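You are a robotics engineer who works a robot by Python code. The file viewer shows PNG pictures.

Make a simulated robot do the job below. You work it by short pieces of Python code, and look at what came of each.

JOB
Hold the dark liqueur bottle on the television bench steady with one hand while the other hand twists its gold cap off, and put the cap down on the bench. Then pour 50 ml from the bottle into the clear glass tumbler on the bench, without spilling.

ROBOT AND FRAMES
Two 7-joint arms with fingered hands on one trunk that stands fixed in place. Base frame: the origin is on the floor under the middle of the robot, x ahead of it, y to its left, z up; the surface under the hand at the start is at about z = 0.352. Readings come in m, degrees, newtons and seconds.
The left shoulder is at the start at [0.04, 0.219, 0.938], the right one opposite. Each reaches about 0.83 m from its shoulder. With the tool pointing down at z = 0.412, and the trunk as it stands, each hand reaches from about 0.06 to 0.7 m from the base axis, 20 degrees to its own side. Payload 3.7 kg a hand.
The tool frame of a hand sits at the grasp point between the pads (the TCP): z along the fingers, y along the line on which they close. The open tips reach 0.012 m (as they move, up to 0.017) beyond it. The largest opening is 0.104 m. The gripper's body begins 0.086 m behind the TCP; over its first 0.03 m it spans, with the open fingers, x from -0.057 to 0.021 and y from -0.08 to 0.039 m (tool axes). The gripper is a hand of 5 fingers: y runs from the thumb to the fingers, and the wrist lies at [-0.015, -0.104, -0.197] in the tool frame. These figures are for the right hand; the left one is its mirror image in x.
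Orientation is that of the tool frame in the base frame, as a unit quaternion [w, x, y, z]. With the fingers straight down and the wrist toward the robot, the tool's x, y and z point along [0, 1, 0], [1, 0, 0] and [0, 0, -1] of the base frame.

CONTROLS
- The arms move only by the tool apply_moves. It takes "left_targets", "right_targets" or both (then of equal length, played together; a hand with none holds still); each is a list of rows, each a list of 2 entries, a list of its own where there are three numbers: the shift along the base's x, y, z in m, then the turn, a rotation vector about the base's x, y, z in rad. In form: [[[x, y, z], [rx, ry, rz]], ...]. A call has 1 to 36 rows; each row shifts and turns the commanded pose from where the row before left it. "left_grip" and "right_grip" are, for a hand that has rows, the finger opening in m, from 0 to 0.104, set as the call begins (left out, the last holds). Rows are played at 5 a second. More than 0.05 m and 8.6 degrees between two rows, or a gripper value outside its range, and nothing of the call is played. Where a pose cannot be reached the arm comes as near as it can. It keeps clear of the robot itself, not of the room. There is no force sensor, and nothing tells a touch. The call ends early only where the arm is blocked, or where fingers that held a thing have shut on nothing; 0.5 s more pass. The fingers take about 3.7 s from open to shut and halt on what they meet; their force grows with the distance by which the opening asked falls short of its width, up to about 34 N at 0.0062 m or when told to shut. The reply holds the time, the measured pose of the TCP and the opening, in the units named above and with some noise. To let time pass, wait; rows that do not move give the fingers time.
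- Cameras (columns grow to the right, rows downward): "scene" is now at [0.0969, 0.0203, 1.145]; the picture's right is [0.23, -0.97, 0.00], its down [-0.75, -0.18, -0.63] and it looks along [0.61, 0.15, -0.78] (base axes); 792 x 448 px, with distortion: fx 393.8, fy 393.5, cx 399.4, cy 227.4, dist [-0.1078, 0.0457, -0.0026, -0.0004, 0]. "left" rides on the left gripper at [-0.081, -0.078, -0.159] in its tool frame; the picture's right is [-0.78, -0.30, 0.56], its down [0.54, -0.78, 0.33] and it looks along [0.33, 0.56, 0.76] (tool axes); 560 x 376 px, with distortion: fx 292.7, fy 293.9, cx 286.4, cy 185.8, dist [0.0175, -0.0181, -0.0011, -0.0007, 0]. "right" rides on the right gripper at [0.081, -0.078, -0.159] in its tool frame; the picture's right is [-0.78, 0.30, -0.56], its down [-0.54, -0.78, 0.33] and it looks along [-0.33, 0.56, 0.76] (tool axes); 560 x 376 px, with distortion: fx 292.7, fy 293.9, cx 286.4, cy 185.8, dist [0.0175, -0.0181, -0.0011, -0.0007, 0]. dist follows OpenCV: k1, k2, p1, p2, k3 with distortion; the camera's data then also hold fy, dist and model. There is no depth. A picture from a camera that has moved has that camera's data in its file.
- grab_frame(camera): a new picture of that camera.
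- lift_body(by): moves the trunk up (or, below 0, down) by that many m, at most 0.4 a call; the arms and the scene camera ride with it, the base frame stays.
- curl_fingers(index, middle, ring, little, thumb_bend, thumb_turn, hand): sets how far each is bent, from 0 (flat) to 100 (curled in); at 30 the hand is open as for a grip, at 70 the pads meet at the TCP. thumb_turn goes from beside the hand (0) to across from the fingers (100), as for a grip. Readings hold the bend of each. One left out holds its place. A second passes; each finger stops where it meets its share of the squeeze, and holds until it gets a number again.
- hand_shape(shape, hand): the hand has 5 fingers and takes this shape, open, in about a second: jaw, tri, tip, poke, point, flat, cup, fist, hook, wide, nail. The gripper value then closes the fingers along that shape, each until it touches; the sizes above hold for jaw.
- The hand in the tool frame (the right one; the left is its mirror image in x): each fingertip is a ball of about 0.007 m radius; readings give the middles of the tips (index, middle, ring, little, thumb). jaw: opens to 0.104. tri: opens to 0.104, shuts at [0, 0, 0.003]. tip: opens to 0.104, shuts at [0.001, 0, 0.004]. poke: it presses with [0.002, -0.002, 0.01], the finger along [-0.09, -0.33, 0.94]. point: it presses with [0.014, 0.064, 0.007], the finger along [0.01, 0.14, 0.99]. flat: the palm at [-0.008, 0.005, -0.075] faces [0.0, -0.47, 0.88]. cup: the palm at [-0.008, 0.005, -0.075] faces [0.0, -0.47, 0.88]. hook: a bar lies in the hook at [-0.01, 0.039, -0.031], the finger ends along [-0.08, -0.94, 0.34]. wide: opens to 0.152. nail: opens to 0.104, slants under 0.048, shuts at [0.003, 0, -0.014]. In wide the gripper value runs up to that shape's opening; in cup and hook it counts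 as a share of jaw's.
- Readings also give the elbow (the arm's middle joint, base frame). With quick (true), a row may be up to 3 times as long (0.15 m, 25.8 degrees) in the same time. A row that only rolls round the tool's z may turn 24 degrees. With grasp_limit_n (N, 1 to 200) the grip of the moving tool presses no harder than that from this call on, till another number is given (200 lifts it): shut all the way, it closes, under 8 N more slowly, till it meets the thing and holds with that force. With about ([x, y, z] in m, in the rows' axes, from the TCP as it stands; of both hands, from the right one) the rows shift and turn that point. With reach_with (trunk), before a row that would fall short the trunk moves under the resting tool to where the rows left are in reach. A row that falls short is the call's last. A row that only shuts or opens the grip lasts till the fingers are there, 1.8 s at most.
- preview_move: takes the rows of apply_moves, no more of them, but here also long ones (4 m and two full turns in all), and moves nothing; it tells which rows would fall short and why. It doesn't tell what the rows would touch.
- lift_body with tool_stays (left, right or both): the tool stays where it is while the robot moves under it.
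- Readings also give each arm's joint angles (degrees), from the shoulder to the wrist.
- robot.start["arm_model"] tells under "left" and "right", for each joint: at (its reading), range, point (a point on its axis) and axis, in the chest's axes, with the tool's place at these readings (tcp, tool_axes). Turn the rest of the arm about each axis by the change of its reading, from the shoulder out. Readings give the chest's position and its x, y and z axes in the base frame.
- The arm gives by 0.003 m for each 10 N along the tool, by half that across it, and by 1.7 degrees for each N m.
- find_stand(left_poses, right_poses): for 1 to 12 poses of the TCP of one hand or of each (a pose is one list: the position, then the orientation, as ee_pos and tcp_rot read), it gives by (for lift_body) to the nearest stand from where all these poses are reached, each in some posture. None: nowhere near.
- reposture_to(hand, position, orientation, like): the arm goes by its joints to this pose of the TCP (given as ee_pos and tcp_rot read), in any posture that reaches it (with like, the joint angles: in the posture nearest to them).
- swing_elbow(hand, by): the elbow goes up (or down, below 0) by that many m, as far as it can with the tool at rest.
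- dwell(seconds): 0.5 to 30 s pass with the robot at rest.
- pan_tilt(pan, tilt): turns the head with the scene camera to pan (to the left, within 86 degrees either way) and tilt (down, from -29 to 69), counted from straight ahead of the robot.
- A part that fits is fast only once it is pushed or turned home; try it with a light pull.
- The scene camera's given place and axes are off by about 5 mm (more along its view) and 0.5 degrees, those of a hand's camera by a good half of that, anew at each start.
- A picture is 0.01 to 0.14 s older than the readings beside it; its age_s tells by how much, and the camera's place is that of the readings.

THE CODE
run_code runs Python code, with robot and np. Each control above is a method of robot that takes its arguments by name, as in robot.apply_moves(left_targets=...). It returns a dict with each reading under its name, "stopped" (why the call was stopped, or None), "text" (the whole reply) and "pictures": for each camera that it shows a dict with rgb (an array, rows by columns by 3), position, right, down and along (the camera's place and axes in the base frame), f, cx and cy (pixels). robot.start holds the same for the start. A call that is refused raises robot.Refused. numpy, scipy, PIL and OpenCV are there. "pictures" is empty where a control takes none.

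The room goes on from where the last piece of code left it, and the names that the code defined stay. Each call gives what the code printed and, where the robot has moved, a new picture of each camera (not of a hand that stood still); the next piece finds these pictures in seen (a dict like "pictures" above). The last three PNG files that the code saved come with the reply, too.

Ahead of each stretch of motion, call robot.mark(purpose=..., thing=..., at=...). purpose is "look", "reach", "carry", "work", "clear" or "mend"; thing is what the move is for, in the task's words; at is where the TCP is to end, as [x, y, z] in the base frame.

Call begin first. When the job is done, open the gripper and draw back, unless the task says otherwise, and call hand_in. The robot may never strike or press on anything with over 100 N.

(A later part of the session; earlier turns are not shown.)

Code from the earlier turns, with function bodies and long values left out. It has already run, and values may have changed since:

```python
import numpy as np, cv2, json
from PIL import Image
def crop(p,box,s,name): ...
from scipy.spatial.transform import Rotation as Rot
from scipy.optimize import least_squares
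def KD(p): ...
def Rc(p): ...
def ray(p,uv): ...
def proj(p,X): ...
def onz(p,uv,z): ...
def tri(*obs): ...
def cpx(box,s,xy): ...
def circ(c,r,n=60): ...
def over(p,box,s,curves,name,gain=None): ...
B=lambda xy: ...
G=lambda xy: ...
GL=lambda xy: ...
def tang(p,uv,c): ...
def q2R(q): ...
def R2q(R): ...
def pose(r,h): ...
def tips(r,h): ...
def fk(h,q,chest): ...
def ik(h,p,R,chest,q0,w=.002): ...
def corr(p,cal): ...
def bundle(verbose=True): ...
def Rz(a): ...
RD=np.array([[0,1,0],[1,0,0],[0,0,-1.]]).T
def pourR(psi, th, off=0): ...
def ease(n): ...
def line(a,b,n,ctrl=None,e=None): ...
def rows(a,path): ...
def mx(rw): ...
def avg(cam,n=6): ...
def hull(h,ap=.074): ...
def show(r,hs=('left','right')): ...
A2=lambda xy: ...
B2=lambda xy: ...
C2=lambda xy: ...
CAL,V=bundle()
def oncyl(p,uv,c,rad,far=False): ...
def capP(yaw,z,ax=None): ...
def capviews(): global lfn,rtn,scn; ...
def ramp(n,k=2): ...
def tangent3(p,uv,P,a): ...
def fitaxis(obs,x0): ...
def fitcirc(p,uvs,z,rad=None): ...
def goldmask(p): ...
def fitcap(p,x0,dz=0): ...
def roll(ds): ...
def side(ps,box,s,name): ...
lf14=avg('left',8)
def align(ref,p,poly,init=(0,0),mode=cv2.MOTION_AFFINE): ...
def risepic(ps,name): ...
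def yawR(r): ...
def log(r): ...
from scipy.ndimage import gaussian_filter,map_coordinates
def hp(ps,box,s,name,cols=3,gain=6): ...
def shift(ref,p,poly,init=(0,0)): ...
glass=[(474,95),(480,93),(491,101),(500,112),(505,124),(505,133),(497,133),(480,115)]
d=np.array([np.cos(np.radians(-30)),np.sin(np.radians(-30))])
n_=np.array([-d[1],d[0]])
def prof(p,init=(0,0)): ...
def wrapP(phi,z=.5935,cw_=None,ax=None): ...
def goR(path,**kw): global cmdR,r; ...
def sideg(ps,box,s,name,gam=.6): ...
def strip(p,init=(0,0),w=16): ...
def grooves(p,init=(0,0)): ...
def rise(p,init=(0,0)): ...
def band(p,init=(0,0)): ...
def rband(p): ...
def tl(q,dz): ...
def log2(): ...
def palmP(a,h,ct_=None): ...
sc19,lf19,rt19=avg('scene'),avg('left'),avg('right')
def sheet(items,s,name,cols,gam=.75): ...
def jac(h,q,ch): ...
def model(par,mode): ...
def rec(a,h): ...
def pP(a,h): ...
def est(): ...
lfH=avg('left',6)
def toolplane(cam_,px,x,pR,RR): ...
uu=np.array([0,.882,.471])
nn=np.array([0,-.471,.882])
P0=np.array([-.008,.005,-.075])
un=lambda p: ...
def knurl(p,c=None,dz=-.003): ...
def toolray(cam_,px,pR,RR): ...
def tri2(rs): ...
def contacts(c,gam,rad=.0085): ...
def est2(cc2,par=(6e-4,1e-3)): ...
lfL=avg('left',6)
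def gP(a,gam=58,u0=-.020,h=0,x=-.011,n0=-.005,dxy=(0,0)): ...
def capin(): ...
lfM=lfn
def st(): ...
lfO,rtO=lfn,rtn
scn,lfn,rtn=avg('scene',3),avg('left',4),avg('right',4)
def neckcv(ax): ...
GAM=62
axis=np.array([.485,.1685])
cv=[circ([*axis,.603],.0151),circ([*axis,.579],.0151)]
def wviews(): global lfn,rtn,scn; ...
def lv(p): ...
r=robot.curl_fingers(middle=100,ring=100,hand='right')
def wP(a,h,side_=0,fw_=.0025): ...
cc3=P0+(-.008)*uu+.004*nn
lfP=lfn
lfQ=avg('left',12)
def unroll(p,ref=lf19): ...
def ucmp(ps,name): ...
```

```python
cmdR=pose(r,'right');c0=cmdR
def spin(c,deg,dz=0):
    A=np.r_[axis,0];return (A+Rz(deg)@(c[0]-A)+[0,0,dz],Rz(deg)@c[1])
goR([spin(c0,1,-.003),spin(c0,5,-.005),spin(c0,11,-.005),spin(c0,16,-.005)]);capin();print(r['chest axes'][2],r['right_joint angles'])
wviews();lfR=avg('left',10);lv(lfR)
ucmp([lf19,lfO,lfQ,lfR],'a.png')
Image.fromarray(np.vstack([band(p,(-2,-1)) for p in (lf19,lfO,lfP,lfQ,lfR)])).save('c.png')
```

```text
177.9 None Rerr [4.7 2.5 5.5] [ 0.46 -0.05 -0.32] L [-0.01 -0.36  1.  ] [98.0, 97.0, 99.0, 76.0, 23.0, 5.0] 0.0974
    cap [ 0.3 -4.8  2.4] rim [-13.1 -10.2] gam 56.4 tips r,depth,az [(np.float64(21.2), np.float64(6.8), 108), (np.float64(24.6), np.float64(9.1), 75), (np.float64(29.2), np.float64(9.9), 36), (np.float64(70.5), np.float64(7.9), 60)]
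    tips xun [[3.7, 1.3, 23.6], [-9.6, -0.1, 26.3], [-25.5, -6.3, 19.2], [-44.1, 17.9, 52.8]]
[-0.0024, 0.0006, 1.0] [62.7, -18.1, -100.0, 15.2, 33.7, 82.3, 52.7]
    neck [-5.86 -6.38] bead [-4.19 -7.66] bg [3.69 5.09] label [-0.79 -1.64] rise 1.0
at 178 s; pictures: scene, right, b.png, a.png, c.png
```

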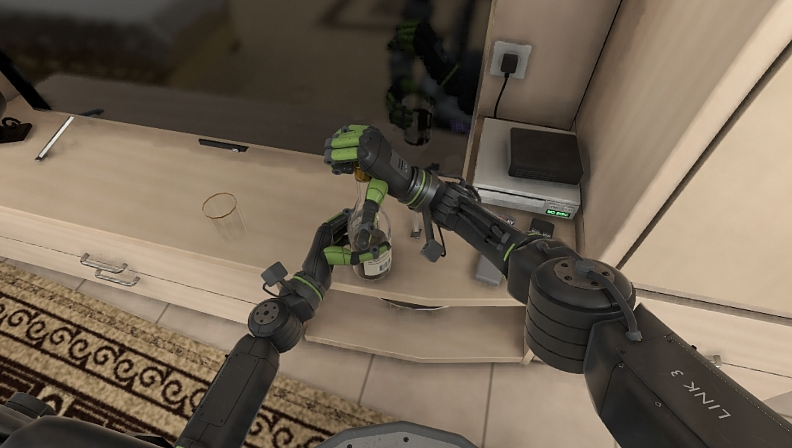

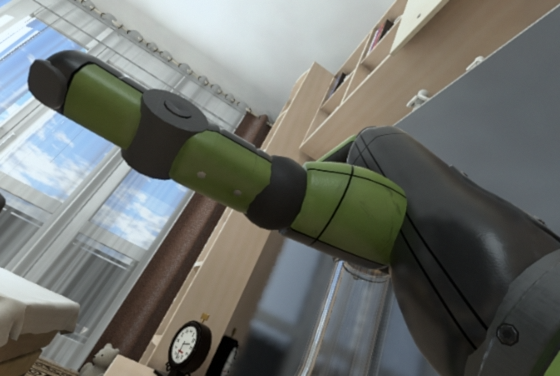

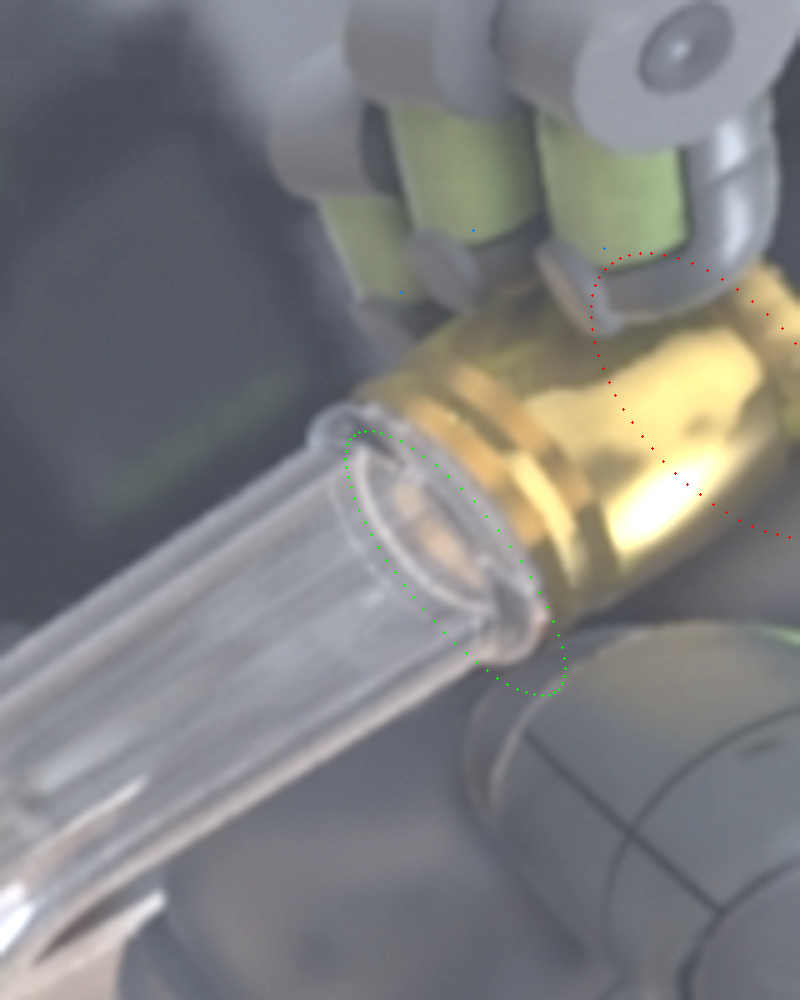

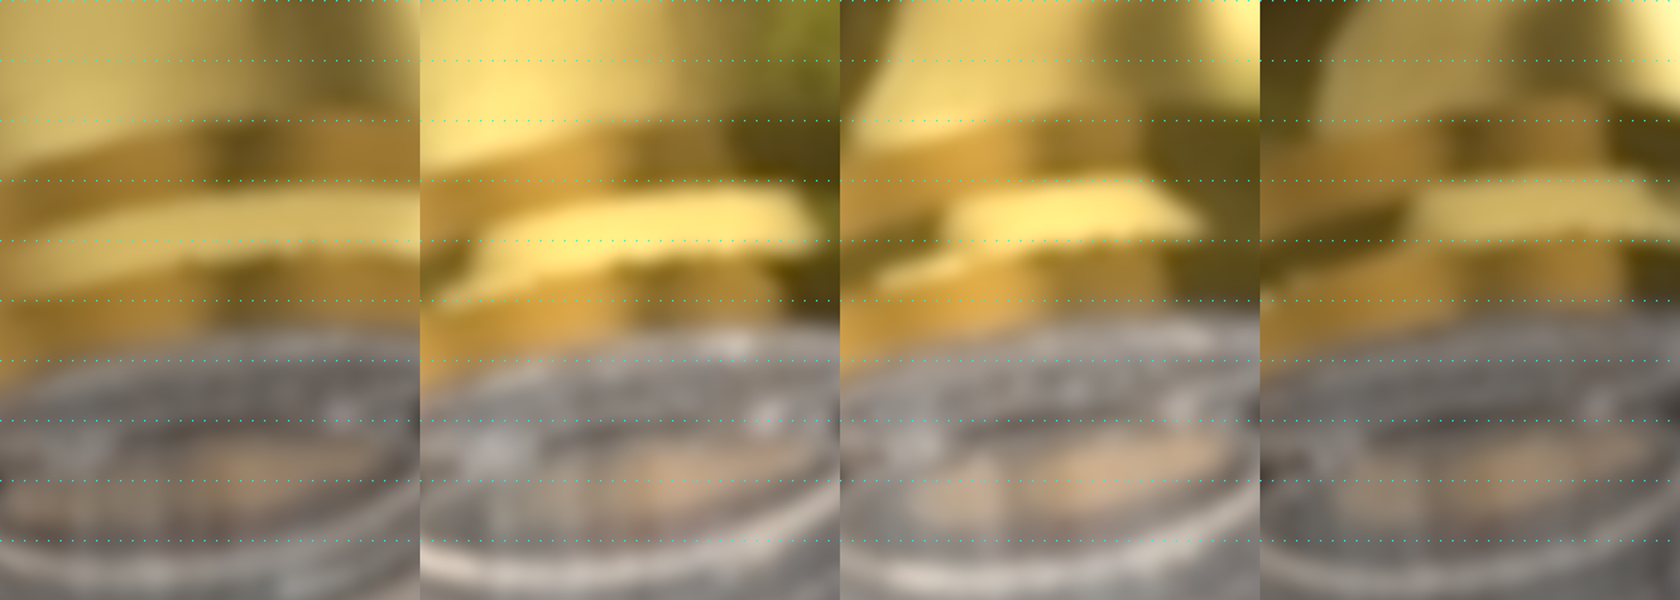

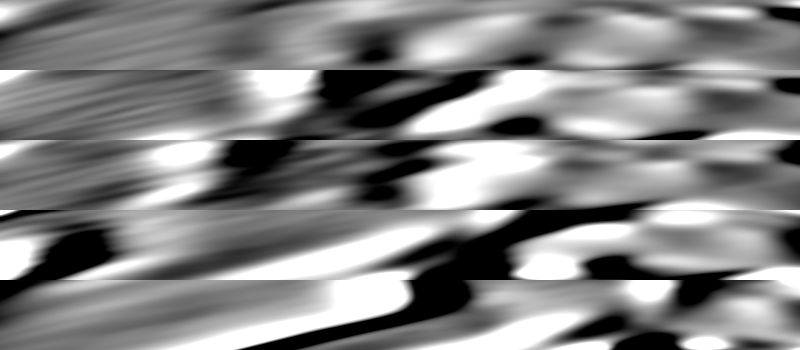

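```python
def gapm(p,cols=range(250,345,8)):
    u=gaussian_filter(unroll(p),(2,4,0));out=[]
    for c in cols:
        col=u[:,c];b=col[:,2]/col.sum(1);g=col[:,1]/col[:,0]
        def cross(v,lo,hi):
            seg=v[lo:hi];m=(seg[:6].mean()+seg[-6:].mean())/2;i=np.nonzero(np.diff(np.sign(seg-m)))[0]
            return lo+i[np.argmin(abs(i-len(seg)/2))] if len(i) else np.nan
        e0=260+np.argmax(np.gradient(b)[260:330]);e0=cross(b,e0-16,e0+16)
        e1=int(e0)-110+np.argmin(np.gradient(g)[int(e0)-110:int(e0)-25]);e1=cross(g,e1-16,e1+16)
        out.append((e0-e1)/8)
    return np.median(out),np.round(out,1)
for k in ('lf9','lf11','lf12','lf14','lf15','lf17','lf18','lf19','lfN','lfO','lfP','lfQ','lfR'):
    try: print(k,*gapm(globals()[k]))
    except Exception as e: print(k,e)
sheet([(k,globals()[k],(505,30,560,100)) for k in ['lf19','lfO','lfP','lfQ','lfR']],7,'a.png',5)
```

```text
lf9 5.8125 [5.8 5.6 5.4 5.2 5.4 5.5 5.9 6.5 6.5 6.1 6.1 6.1]
lf11 5.625 [5.8 5.6 5.4 5.2 5.2 5.5 5.6 5.8 5.8 5.6 5.6 5.9]
lf12 5.5625 [5.8 5.5 5.4 5.2 5.1 5.4 5.6 5.5 5.6 5.6 5.6 5.9]
lf14 5.5625 [6.  5.6 5.2 5.  5.  5.5 6.  6.8 5.5 5.4 6.  5.8]
lf15 5.625 [5.9 5.8 5.8 5.6 5.5 5.2 5.2 5.5 5.5 5.6 5.6 5.6]
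lf17 6.1875 [6.2 6.5 6.8 6.5 5.2 5.1 5.  7.6 7.  6.  5.9 6.1]
lf18 5.5625 [6.4 6.1 5.9 5.6 5.2 5.  5.1 5.2 5.4 5.5 5.8 6. ]
lf19 5.5 [6.2 5.6 5.5 5.1 4.9 5.  5.2 5.5 5.5 5.5 5.6 5.9]
lfN 5.375 [ 5.8  5.5  5.4  5.2  5.1  5.1  5.2  5.4 12.9  4.5 10.9 10.2]
lfO 5.375 [6.  5.6 5.5 5.1 5.  5.1 5.2 5.4 5.5 5.4 5.4 5.4]
lfP 8.0625 [ 5.8  5.6  5.5  5.4  5.2  5.1 12.8 12.5 12.  11.2 10.6 10.4]
lfQ 5.5 [6.2 5.9 5.6 5.5 5.2 5.2 5.4 5.5 5.4 5.5 5.8 5.8]
lfR 5.5 [6.9 6.2 5.5 5.1 5.  5.  5.2 5.4 5.5 5.9 6.4 6.6]
at 178 s; pictures: a.png
```

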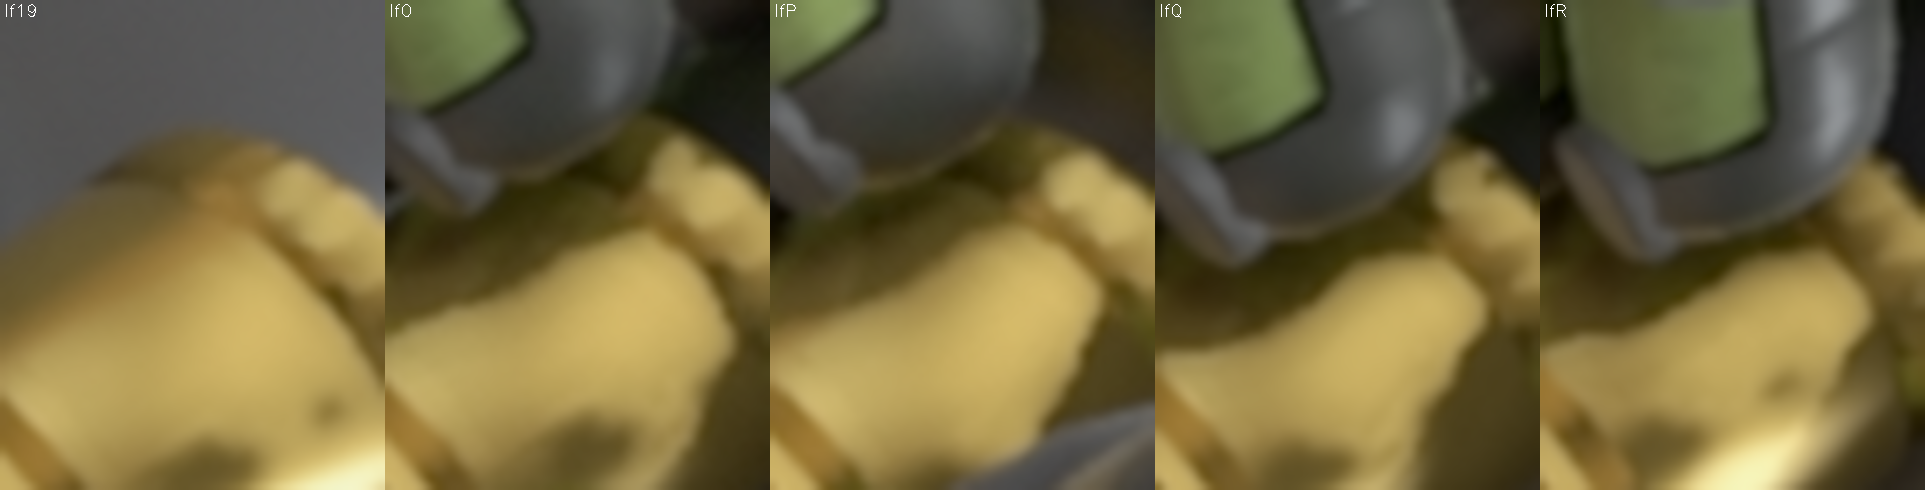

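```python
beadp=[(455,95),(468,84),(473,86),(470,92),(460,102)]
def notch(p,init,ref=lf19):
    s=shift(ref,p,beadp,init);o=np.array([470,90.])+s
    t=np.arange(-14,30,.0833);k=np.arange(-12,14,.0833)
    xy=o+k[None,:,None]*n_+t[::-1,None,None]*d
    u=np.stack([map_coordinates(p['rgbf'][...,j],[xy[...,1],xy[...,0]],order=3,mode='nearest') for j in range(3)],-1);print(s.round(2))
    im=np.clip(255*(u/130).clip(0)**.7,0,255).astype(np.uint8);im[::48,::8]=(0,255,255);return im
Image.fromarray(np.hstack([notch(p,i) for p,i in ((lf19,(0,0)),(lfH,(-3.8,-6)),(lfO,(-.8,-3)),(lfP,(1,-1)),(lfQ,(-1.4,-4)),(lfR,(-4.2,-7.5)))])).save('a.png')
sheet([(k,globals()[k],(450,62,530,142)) for k in ['lfH','lfO','lfQ','lfR']],9,'b.png',2,.6)
```

```text
[0. 0.]
[ 6.42 -2.58]
[-10.67   4.41]
[-6.5   4.48]
[-15.69   7.41]
[-15.73   3.34]
at 178 s; pictures: a.png, b.png
```

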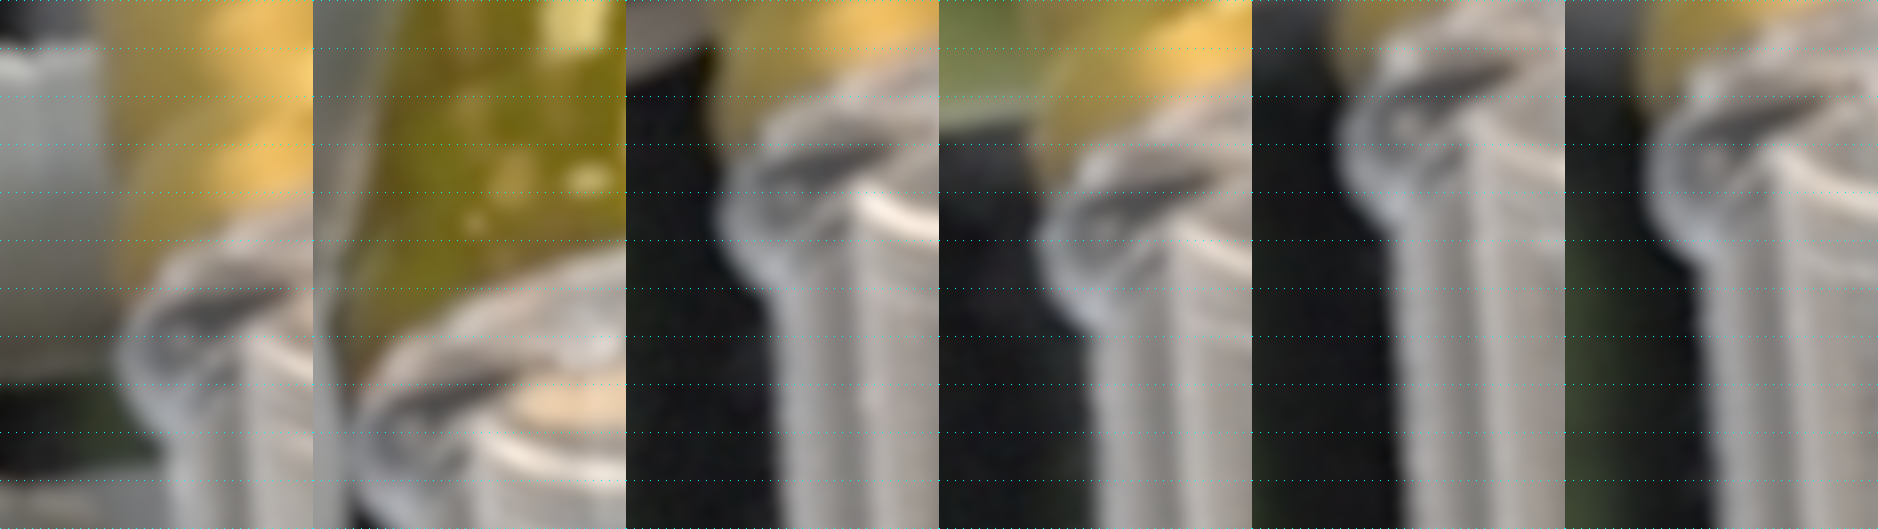

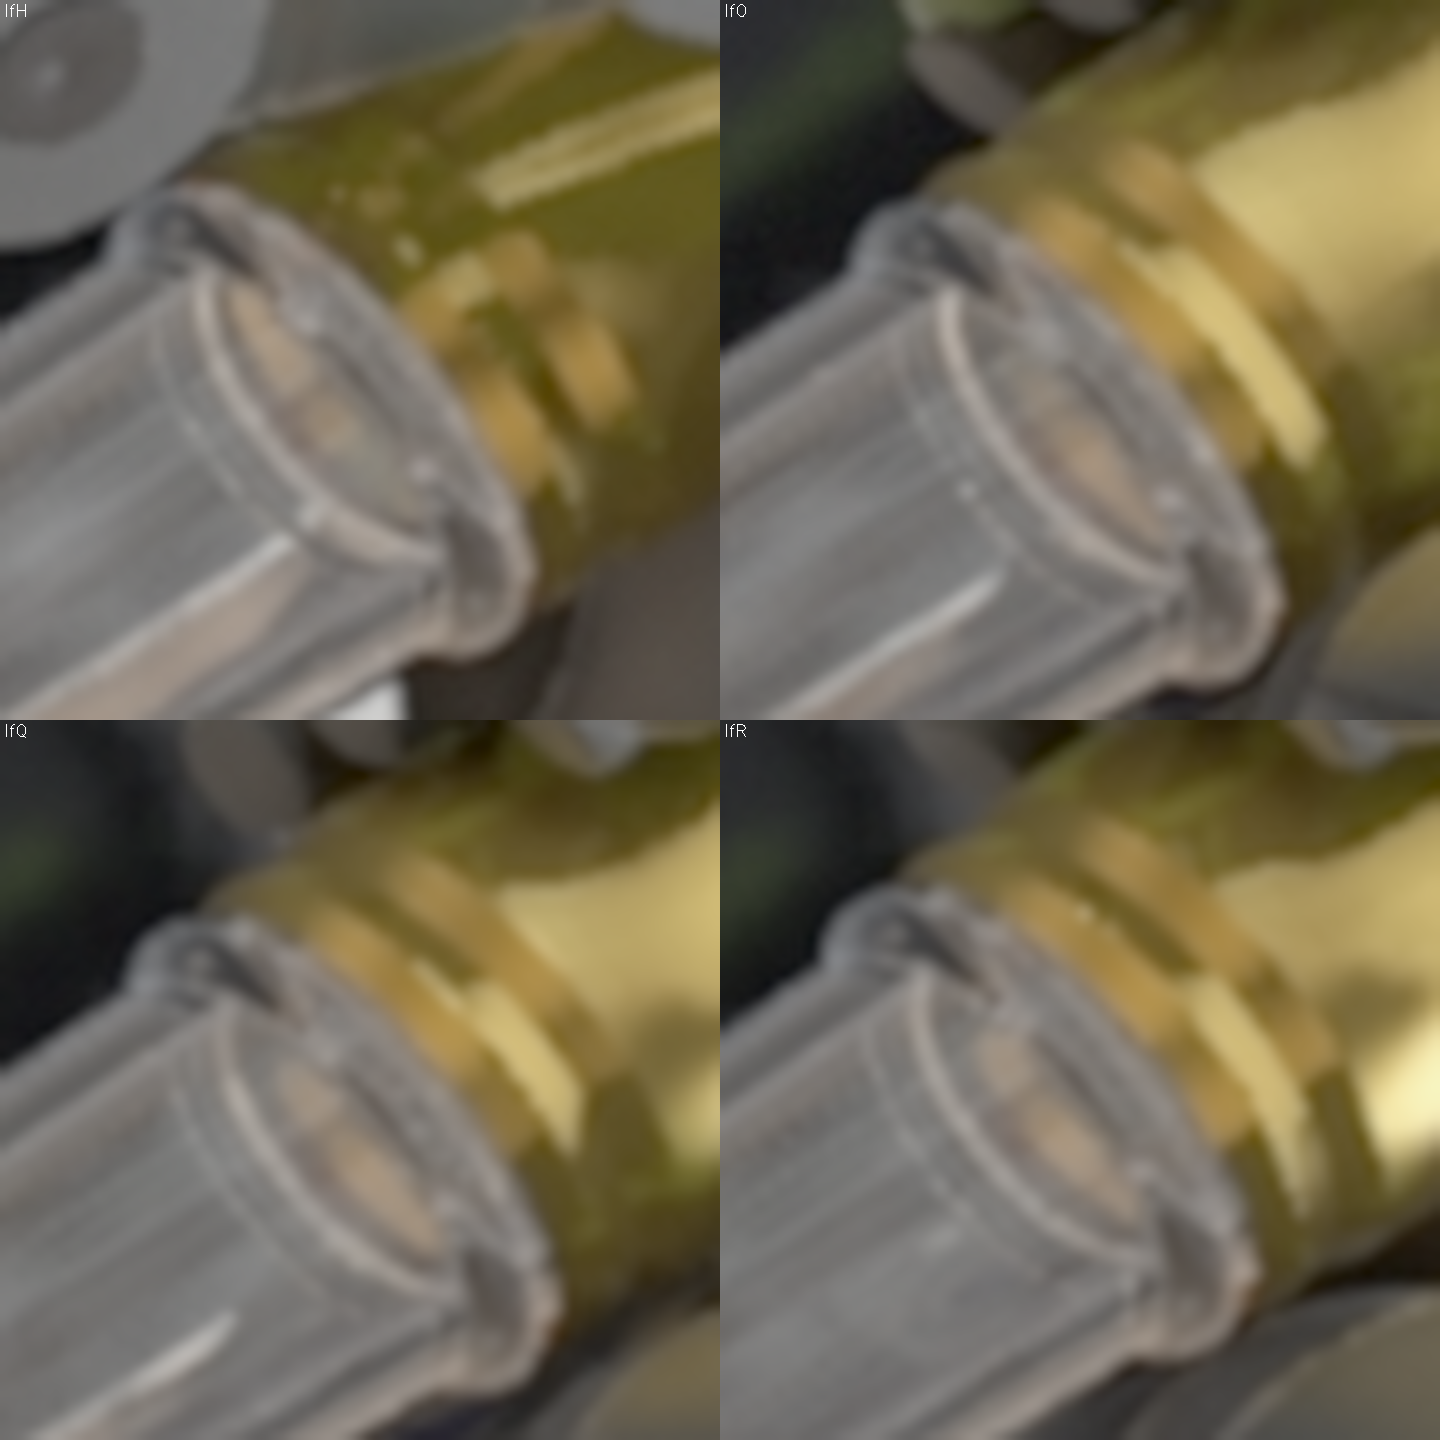

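```python
def align(p,init,ref=lfO):
    m=np.zeros((376,560),np.uint8)
    for poly in ([(459,94),(463,84),(469,82),(470,88),(474,92),(464,99)],[(496,131),(502,125),(507,130),(510,136),(505,141),(496,140)],[(473,95),(477,95),(482,112),(497,124),(495,128),(480,118)]): cv2.fillPoly(m,[np.array(poly,np.int32)],1)
    ys,xs=np.nonzero(m);f=lambda q:(lambda g:gaussian_filter(g,.7)-gaussian_filter(g,2.5))(np.sqrt(q['rgbf'][...,2]))
    a0=f(ref)[ys,xs];a1=f(p);c=np.array([486,112.])
    T=lambda x,X:c+x[:2]+(X-c)@np.array([[1+x[2],x[3]],[-x[3],1+x[2]]])
    def res(x):
        Y=T(x,np.c_[xs,ys]);return map_coordinates(a1,[Y[:,1],Y[:,0]],order=3)*x[4]-a0
    x=least_squares(res,np.r_[init,0.001,0.001,1],x_scale=[1,1,.03,.03,1],loss='soft_l1',f_scale=.1).x
    t=np.arange(-12,40,.1);k=np.arange(-34,34,.1)
    Y=T(x,c+k[None,:,None]*n_+t[::-1,None,None]*d)
    u=np.stack([map_coordinates(p['rgbf'][...,j],[Y[...,1],Y[...,0]],order=3,mode='nearest') for j in range(3)],-1)
    b=gaussian_filter(u[...,2]/u.sum(2),(4,8));e=[t[::-1][60+np.argmax(np.gradient(b[:,c_])[60:380])] for c_ in range(200,480,20)]
    return x,np.array(e),u
ims=[];e0=align(lfO,(0.01,0.01))[1]
for k,i in (('lf19',(.8,3)),('lfA',(.8,3.3)),('lfH',(-3,-2.8)),('lfL',(-.7,-.1)),('lfO',(.01,.01)),('lfP',(1.8,2)),('lfQ',(-.6,-.8)),('lfR',(-3.4,-4.3))):
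    x,e,u=align(globals()[k],i);print(k,x.round(3),np.median(e-e0).round(2),(e-e0).round(1))
    im=np.clip(255*(u/160).clip(0)**.7,0,255).astype(np.uint8);im[::50,::8]=(0,255,255);ims.append(im[150:])
Image.fromarray(np.vstack([np.hstack([ims[0],ims[6]]),np.hstack([ims[4],ims[7]])])).save('a.png')
```

```text
lf19 [ 0.764  2.953 -0.007  0.014  1.16 ] 0.15 [  0.1   0.1   0.2   0.2   0.5   0.6   0.2   0.1   0.2   0.2   0.1 -11.6 -11.8 -11.9]
lfA [ 0.56   3.192 -0.014  0.017  1.079] 0.4 [  0.6   0.5   0.4   0.4   0.4   0.8   0.3   0.3   0.4   0.4   0.3 -11.5 -11.8 -11.7]
lfH [-2.936 -2.195 -0.024 -0.014  0.94 ] 1.2 [  2.1   1.8   1.9   1.8   1.7   1.9   1.1   1.2   1.2   1.1   0.9 -10.9  -4.   -4. ]
lfL [-0.513  0.344  0.001  0.001  0.99 ] 0.5 [  1.4   0.8   7.    7.3   7.8   8.1   0.4   0.4   0.5   0.5   0.3 -11.6 -11.9 -11.9]
lfO [-0. -0. -0. -0.  1.] 0.0 [0. 0. 0. 0. 0. 0. 0. 0. 0. 0. 0. 0. 0. 0.]
lfP [1.894 2.319 0.013 0.013 1.071] 0.2 [  0.1   0.2   0.2   0.2   0.3   0.6   0.1   0.2   0.4   0.5   0.6 -11.  -11.1 -11. ]
lfQ [-0.861 -0.539 -0.015  0.001  1.058] 1.7 [  2.1   1.8   1.8   1.6   1.7   1.7   1.3  13.2   1.7   1.8   1.7 -10.   -9.6  -9.5]
lfR [-3.62  -3.983 -0.028 -0.015  1.037] 2.2 [  2.9   2.5   2.5   2.2   2.2   2.1   1.5  13.8   2.3   2.2   2.1 -10.1 -10.4   2.1]
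at 178 s; pictures: a.png
```

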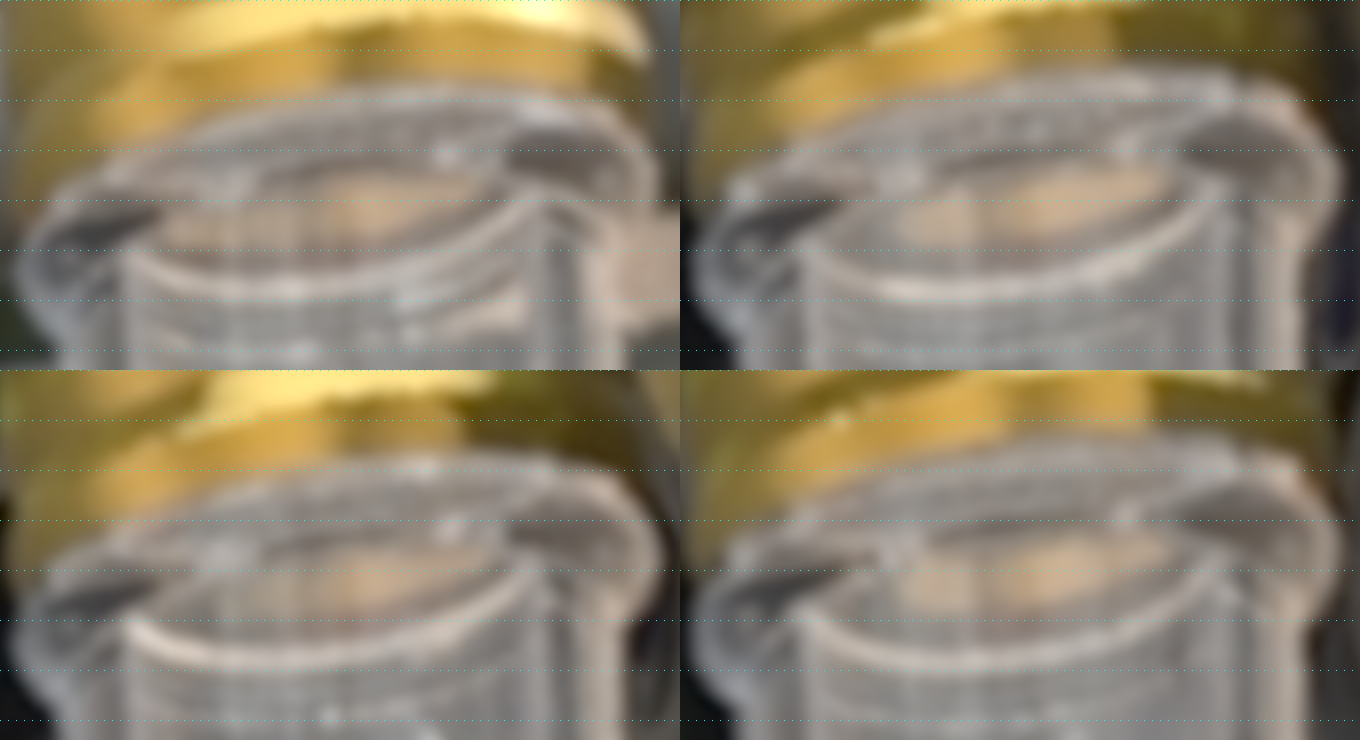

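```python
from scipy.interpolate import PchipInterpolator as Pch
def hP(a,gam,u,n,x,ax=None):
    f_=np.array([np.cos(np.radians(a)),np.sin(np.radians(a)),0]);Wd=np.c_[np.cross(f_,[0,0,-1]),f_,[0,0,-1]]
    g=np.radians(gam);t=np.cos(g)*uu+np.sin(g)*nn;d2=-np.sin(g)*uu+np.cos(g)*nn
    R=Rot.from_matrix(Wd@np.c_[[1,0,0],t,d2].T).as_matrix();c=P0+u*uu+n*nn;c[0]=x
    return np.r_[axis if ax is None else ax,.604]-R@c,R
def topP(yaw,z=.598,off=(0.0005,0,0)):
    R=Rz(yaw)@RD;return np.r_[axis,z]-R@np.array(off),R
ct=(np.r_[axis,.604]-cmdR[0])@cmdR[1];print(ct[0],un(ct))
gT=-np.degrees(np.arctan2(.471,.882));e_=un([0,0,.022])
K=np.array([[0,99,56,*un(ct),ct[0]],[2,98,56,-.010,.008,-.004],[4,95,55,-.023,.018,-.005],[7,82,45,-.030,.042,-.004],[12,53,22,-.020,.067,-.002],[17,23,-2,.010,.083,0],[22,-7,-23,.036,.088,0],[25,-15,gT,*e_,0]])
f=Pch(K[:,0],K[:,1:]);pth=[hP(*f(i)) for i in range(1,26)]
rw=rows(cmdR,pth);print(mx(rw),pth[-1][0],np.abs(pth[-1][1]-topP(-15)[1]).max())
print(robot.preview_move(right_targets=rw)['text'])
for lo,hi in ((-15,-75),(-15,165)):
    Y=list(range(lo,hi+1 if hi>lo else hi-1,10 if hi>lo else -10));pp=pth[1::2]+[topP(y) for y in Y]
    print(dict(enumerate(Y,13)),robot.preview_move(right_targets=rows(cmdR,pp))['text'][:260])
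```

```text
-0.004406568251518421 [0.0001 0.0011]
(np.float64(0.008041857777253913), np.float64(8.311966254224808)) [0.485  0.1685 0.626 ] 3.3306690738754696e-16
every row is in reach
right fingertips at the last pose, as now bent (base frame): [[0.478, 0.176, 0.679], [0.473, 0.163, 0.677], [0.466, 0.149, 0.686], [0.468, 0.129, 0.645], [0.475, 0.284, 0.708]]
{13: -15, 14: -25, 15: -35, 16: -45, 17: -55, 18: -65, 19: -75} right hand would fall short: row 15, 16, 17, 18, 19 (row 15: joint 2 at its end (1 is at the shoulder); short by 0.001 m and 5.0 degrees; no clear posture reaches the last pose from here; it does with the tool turned by [26.0, -15.0, 1.0] degrees about the bas
{13: -15, 14: -5, 15: 5, 16: 15, 17: 25, 18: 35, 19: 45, 20: 55, 21: 65, 22: 75, 23: 85, 24: 95, 25: 105, 26: 115, 27: 125, 28: 135, 29: 145, 30: 155, 31: 165} right hand would fall short: row 28, 29, 30, 31 (row 28: joint 2 at its end (1 is at the shoulder); short by 0.002 m and 5.0 degrees; no clear posture reaches the last pose from here; it does with the tool turned by [15.0, -26.0, -1.0] degrees about the base a
at 178 s; pictures: scene
```

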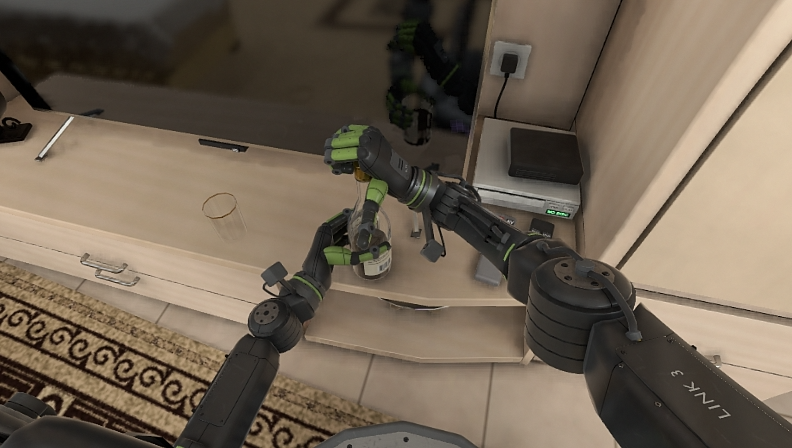

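```python
robot.mark(purpose='reach',thing='gold cap',at=[float(v) for v in topP(-15)[0]])
goR(pth)
r=robot.hand_shape(shape='tri',hand='right');st();show(r);print(r['chest position'])
scn,lfn,rtn=avg('scene',3),avg('left',6),avg('right',4);lfS=lfn;lv(lfn)
over(corr(lfn,CAL),(400,0,560,200),5,cv+[tips(r,'right')],'b.png')
over(corr(rtn,CAL),(150,140,380,330),4,cv+[tips(r,'right')],'c.png')
print(fitcap(rtn,axis,-.002))
```

```text
184.9 None Rerr [ 0.4  2.  -1.5] [-0.73 -2.44 -0.37] L [ 0.39 -0.48  1.11] [100.0, 100.0, 100.0, 76.0, 23.0, 5.0] 0.0952
185.8 None Rerr [ 0.6  1.8 -1.7] [-0.73 -2.44 -0.37] L [ 0.39 -0.48  1.11] [0.4947, 0.1622, 0.4493] [31.0, 34.0, 96.0, 94.0, 33.0, 93.0]
t 185.8 stopped None
left [0.4947, 0.1622, 0.4493] [0.632, 0.324, 0.629, -0.317] gap 0.0554 bend [49.0, 49.0, 48.0, 48.0, 49.0, 100.0] 
  tips [[-0.0069, 0.0342, 0.0038], [0.0109, 0.0359, 0.0035], [0.0271, 0.0352, -0.0001], [0.0425, 0.039, -0.0123], [0.0, -0.0393, 0.0031]] 
  q [-10.5, 9.4, -1.5, 98.5, 109.4, -14.3, -11.2] elbow [0.005, 0.2677, 0.4633]
right [0.4856, 0.1703, 0.6243] [0.018, 0.795, 0.606, 0.013] gap 0.1009 bend [31.0, 34.0, 96.0, 94.0, 33.0, 93.0] 
  tips [[0.0099, 0.0565, 0.003], [-0.0089, 0.0527, 0.0045], [-0.025, -0.0084, -0.0571], [-0.0362, -0.0083, -0.0592], [0.0059, -0.0595, 0.0026]] 
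  q [89.8, -17.6, -81.5, 69.5, 47.0, -103.9, 94.2] elbow [0.3377, -0.1074, 0.7739]
[-0.0005, 0.0014, 0.776]
    neck [ 9.57 -4.  ] bead [ 2.08 -1.22] bg [4.06 6.32] label [-0.7 -0.9] rise 1.1
[0.4874 0.1681]
at 186 s; pictures: scene, right, b.png, c.png
```

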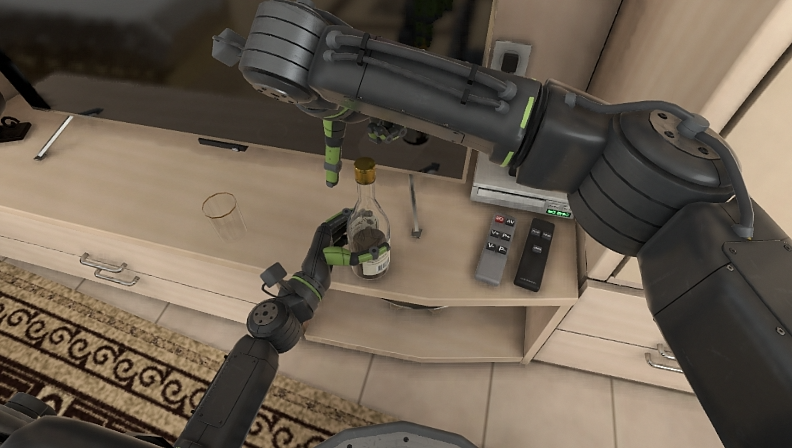

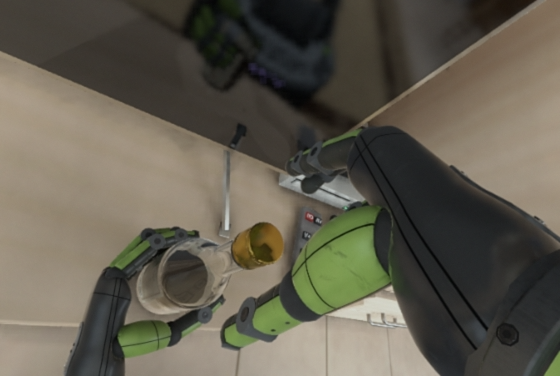

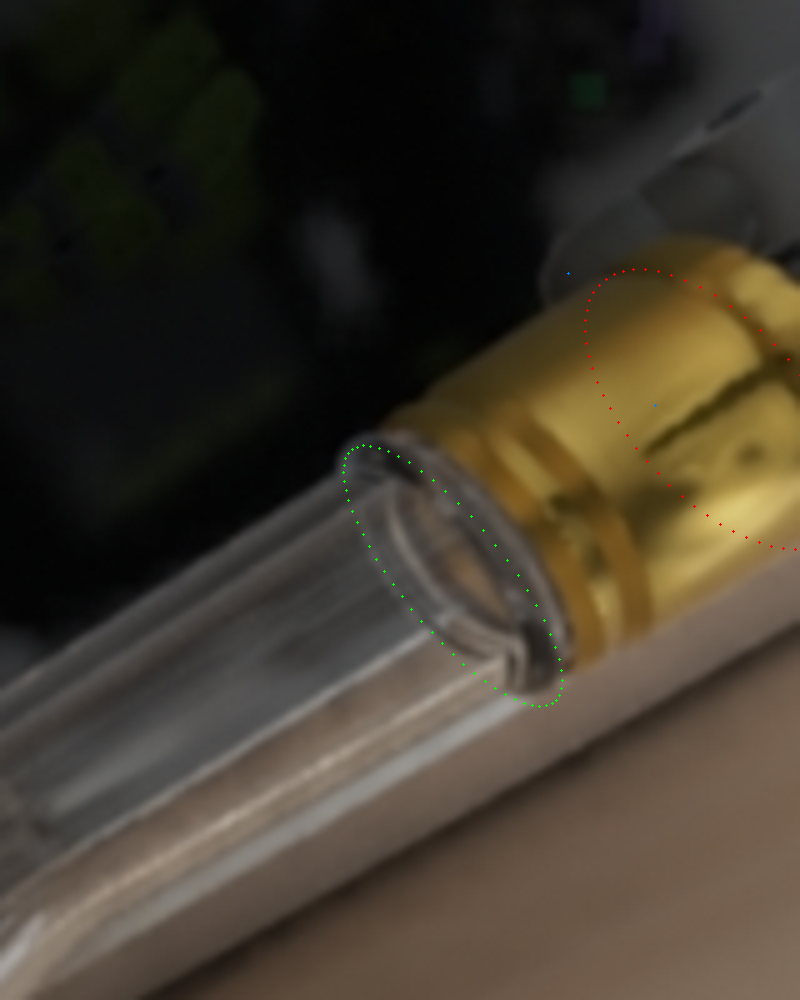

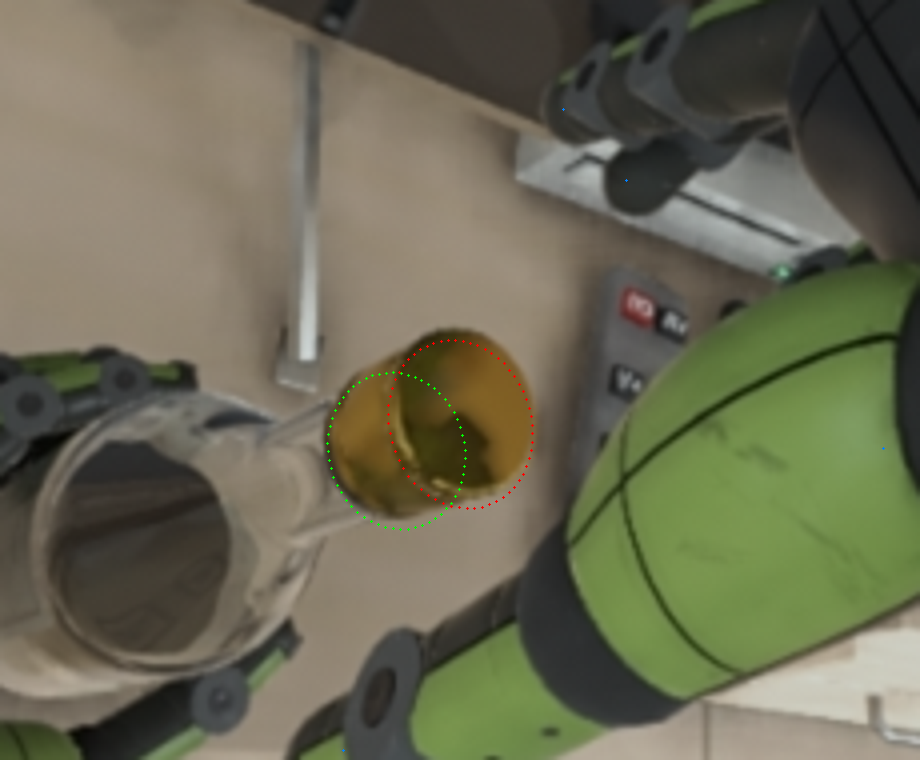

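```python
cmdR=pose(r,'right');axis=np.array([.4872,.1688]);cv=[circ([*axis,.603],.0151),circ([*axis,.579],.0151)]
T0=topP(-15,.5985)
goR(line(cmdR,T0,7)+[T0]*6,right_grip=.020,grasp_limit_n=20);print(r['right_fingertips'])
lfn,rtn=avg('left',6),avg('right',4);lfT=lfn;lv(lfn)
over(corr(lfn,CAL),(400,0,560,200),5,cv+[tips(r,'right')],'b.png')
over(corr(rtn,CAL),(190,160,360,310),5,cv+[tips(r,'right')],'c.png')
```

```text
188.9 None Rerr [-1.1  0.5  2.2] [ 0.    0.   -0.27] L [ 0.18 -0.37  1.18] [61.0, 64.0, 100.0, 100.0, 59.0, 100.0] 0.0238
[[0.0077, 0.0187, 0.0036], [-0.009, 0.0156, 0.0035], [-0.0249, -0.0048, -0.0656], [-0.0372, -0.0054, -0.0703], [0.001, -0.0199, 0.002]]
    neck [ 8.16 -5.  ] bead [ 0.5  -3.51] bg [4.6  6.26] label [-1.22 -1.  ] rise 0.95
at 189 s; pictures: scene, right, b.png, c.png
```

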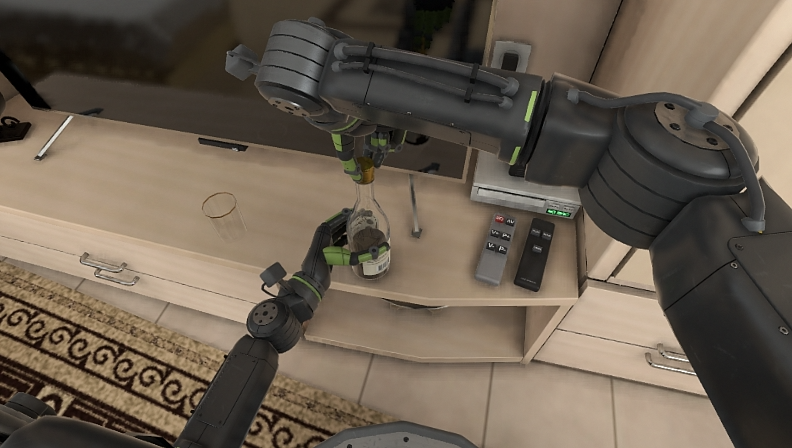

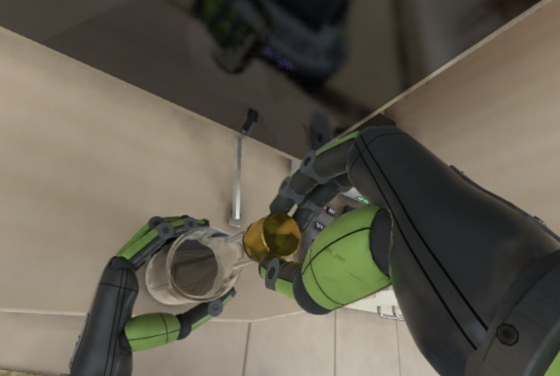

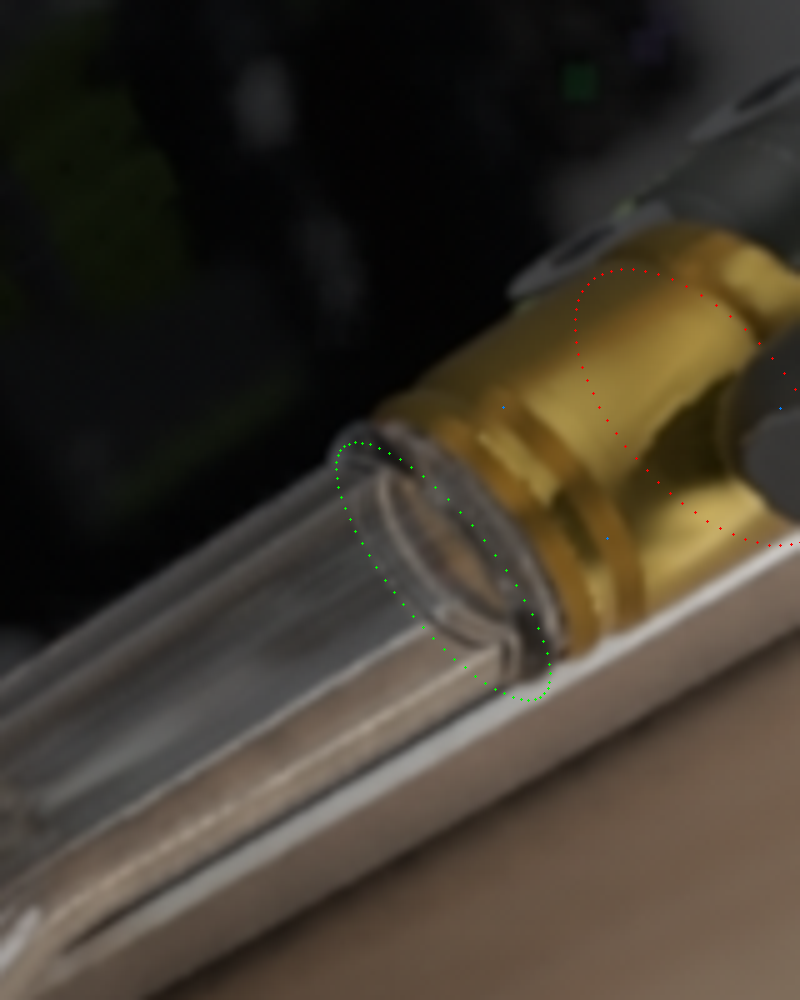

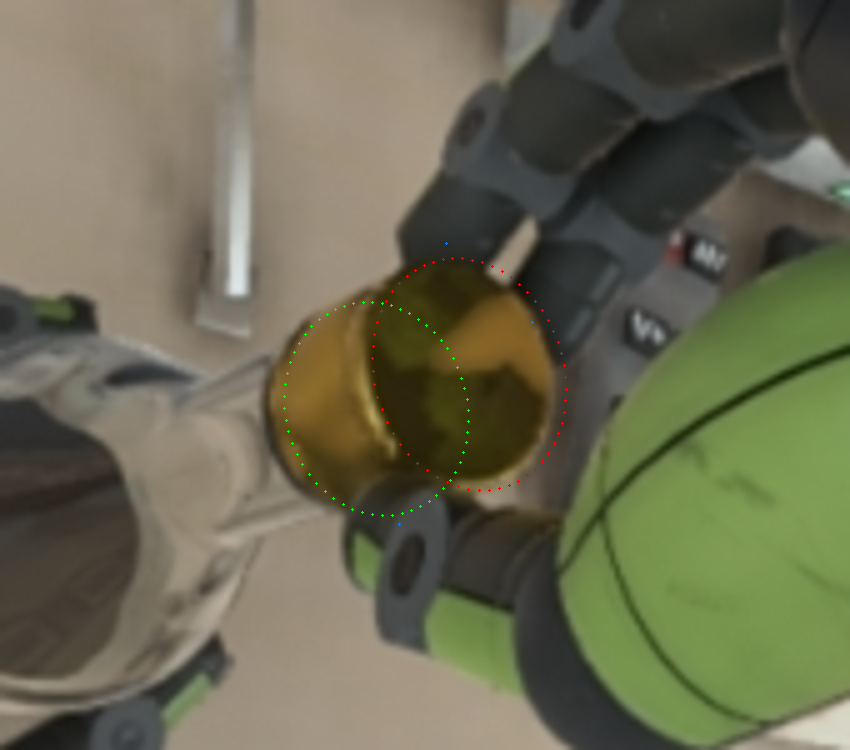

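```python
rtT=rtn;print(fitcap(rtn,axis,-.002))
axis=np.array([.4872,.1703]);cv=[circ([*axis,.603],.0151),circ([*axis,.579],.0151)]
c0=cmdR
goR([spin(c0,a,a/360*.005) for a in (6,18,33,45)]);print(r['right_fingertips'])
lfn,rtn=avg('left',6),avg('right',4);lfU=lfn;lv(lfn)
side([lfT,lfU],(440,20,560,160),5,'a.png');side([rtT,rtn],(215,185,325,295),6,'b.png')
```

```text
[0.4871 0.1707]
190.2 None Rerr [-1.1 -0.1  0.8] [-0.06 -0.1  -0.26] L [ 0.18 -0.37  1.18] [61.0, 64.0, 100.0, 100.0, 60.0, 100.0] 0.0231
[[0.0094, 0.0199, 0.004], [-0.009, 0.0156, 0.0035], [-0.0249, -0.0048, -0.0656], [-0.037, -0.0051, -0.0694], [0.0001, -0.0193, 0.0029]]
    neck [ 7.3 -5. ] bead [ 0.24 -4.34] bg [4.55 6.1 ] label [-0.97 -1.44] rise 2.4
at 190 s; pictures: scene, right, a.png, b.png
```

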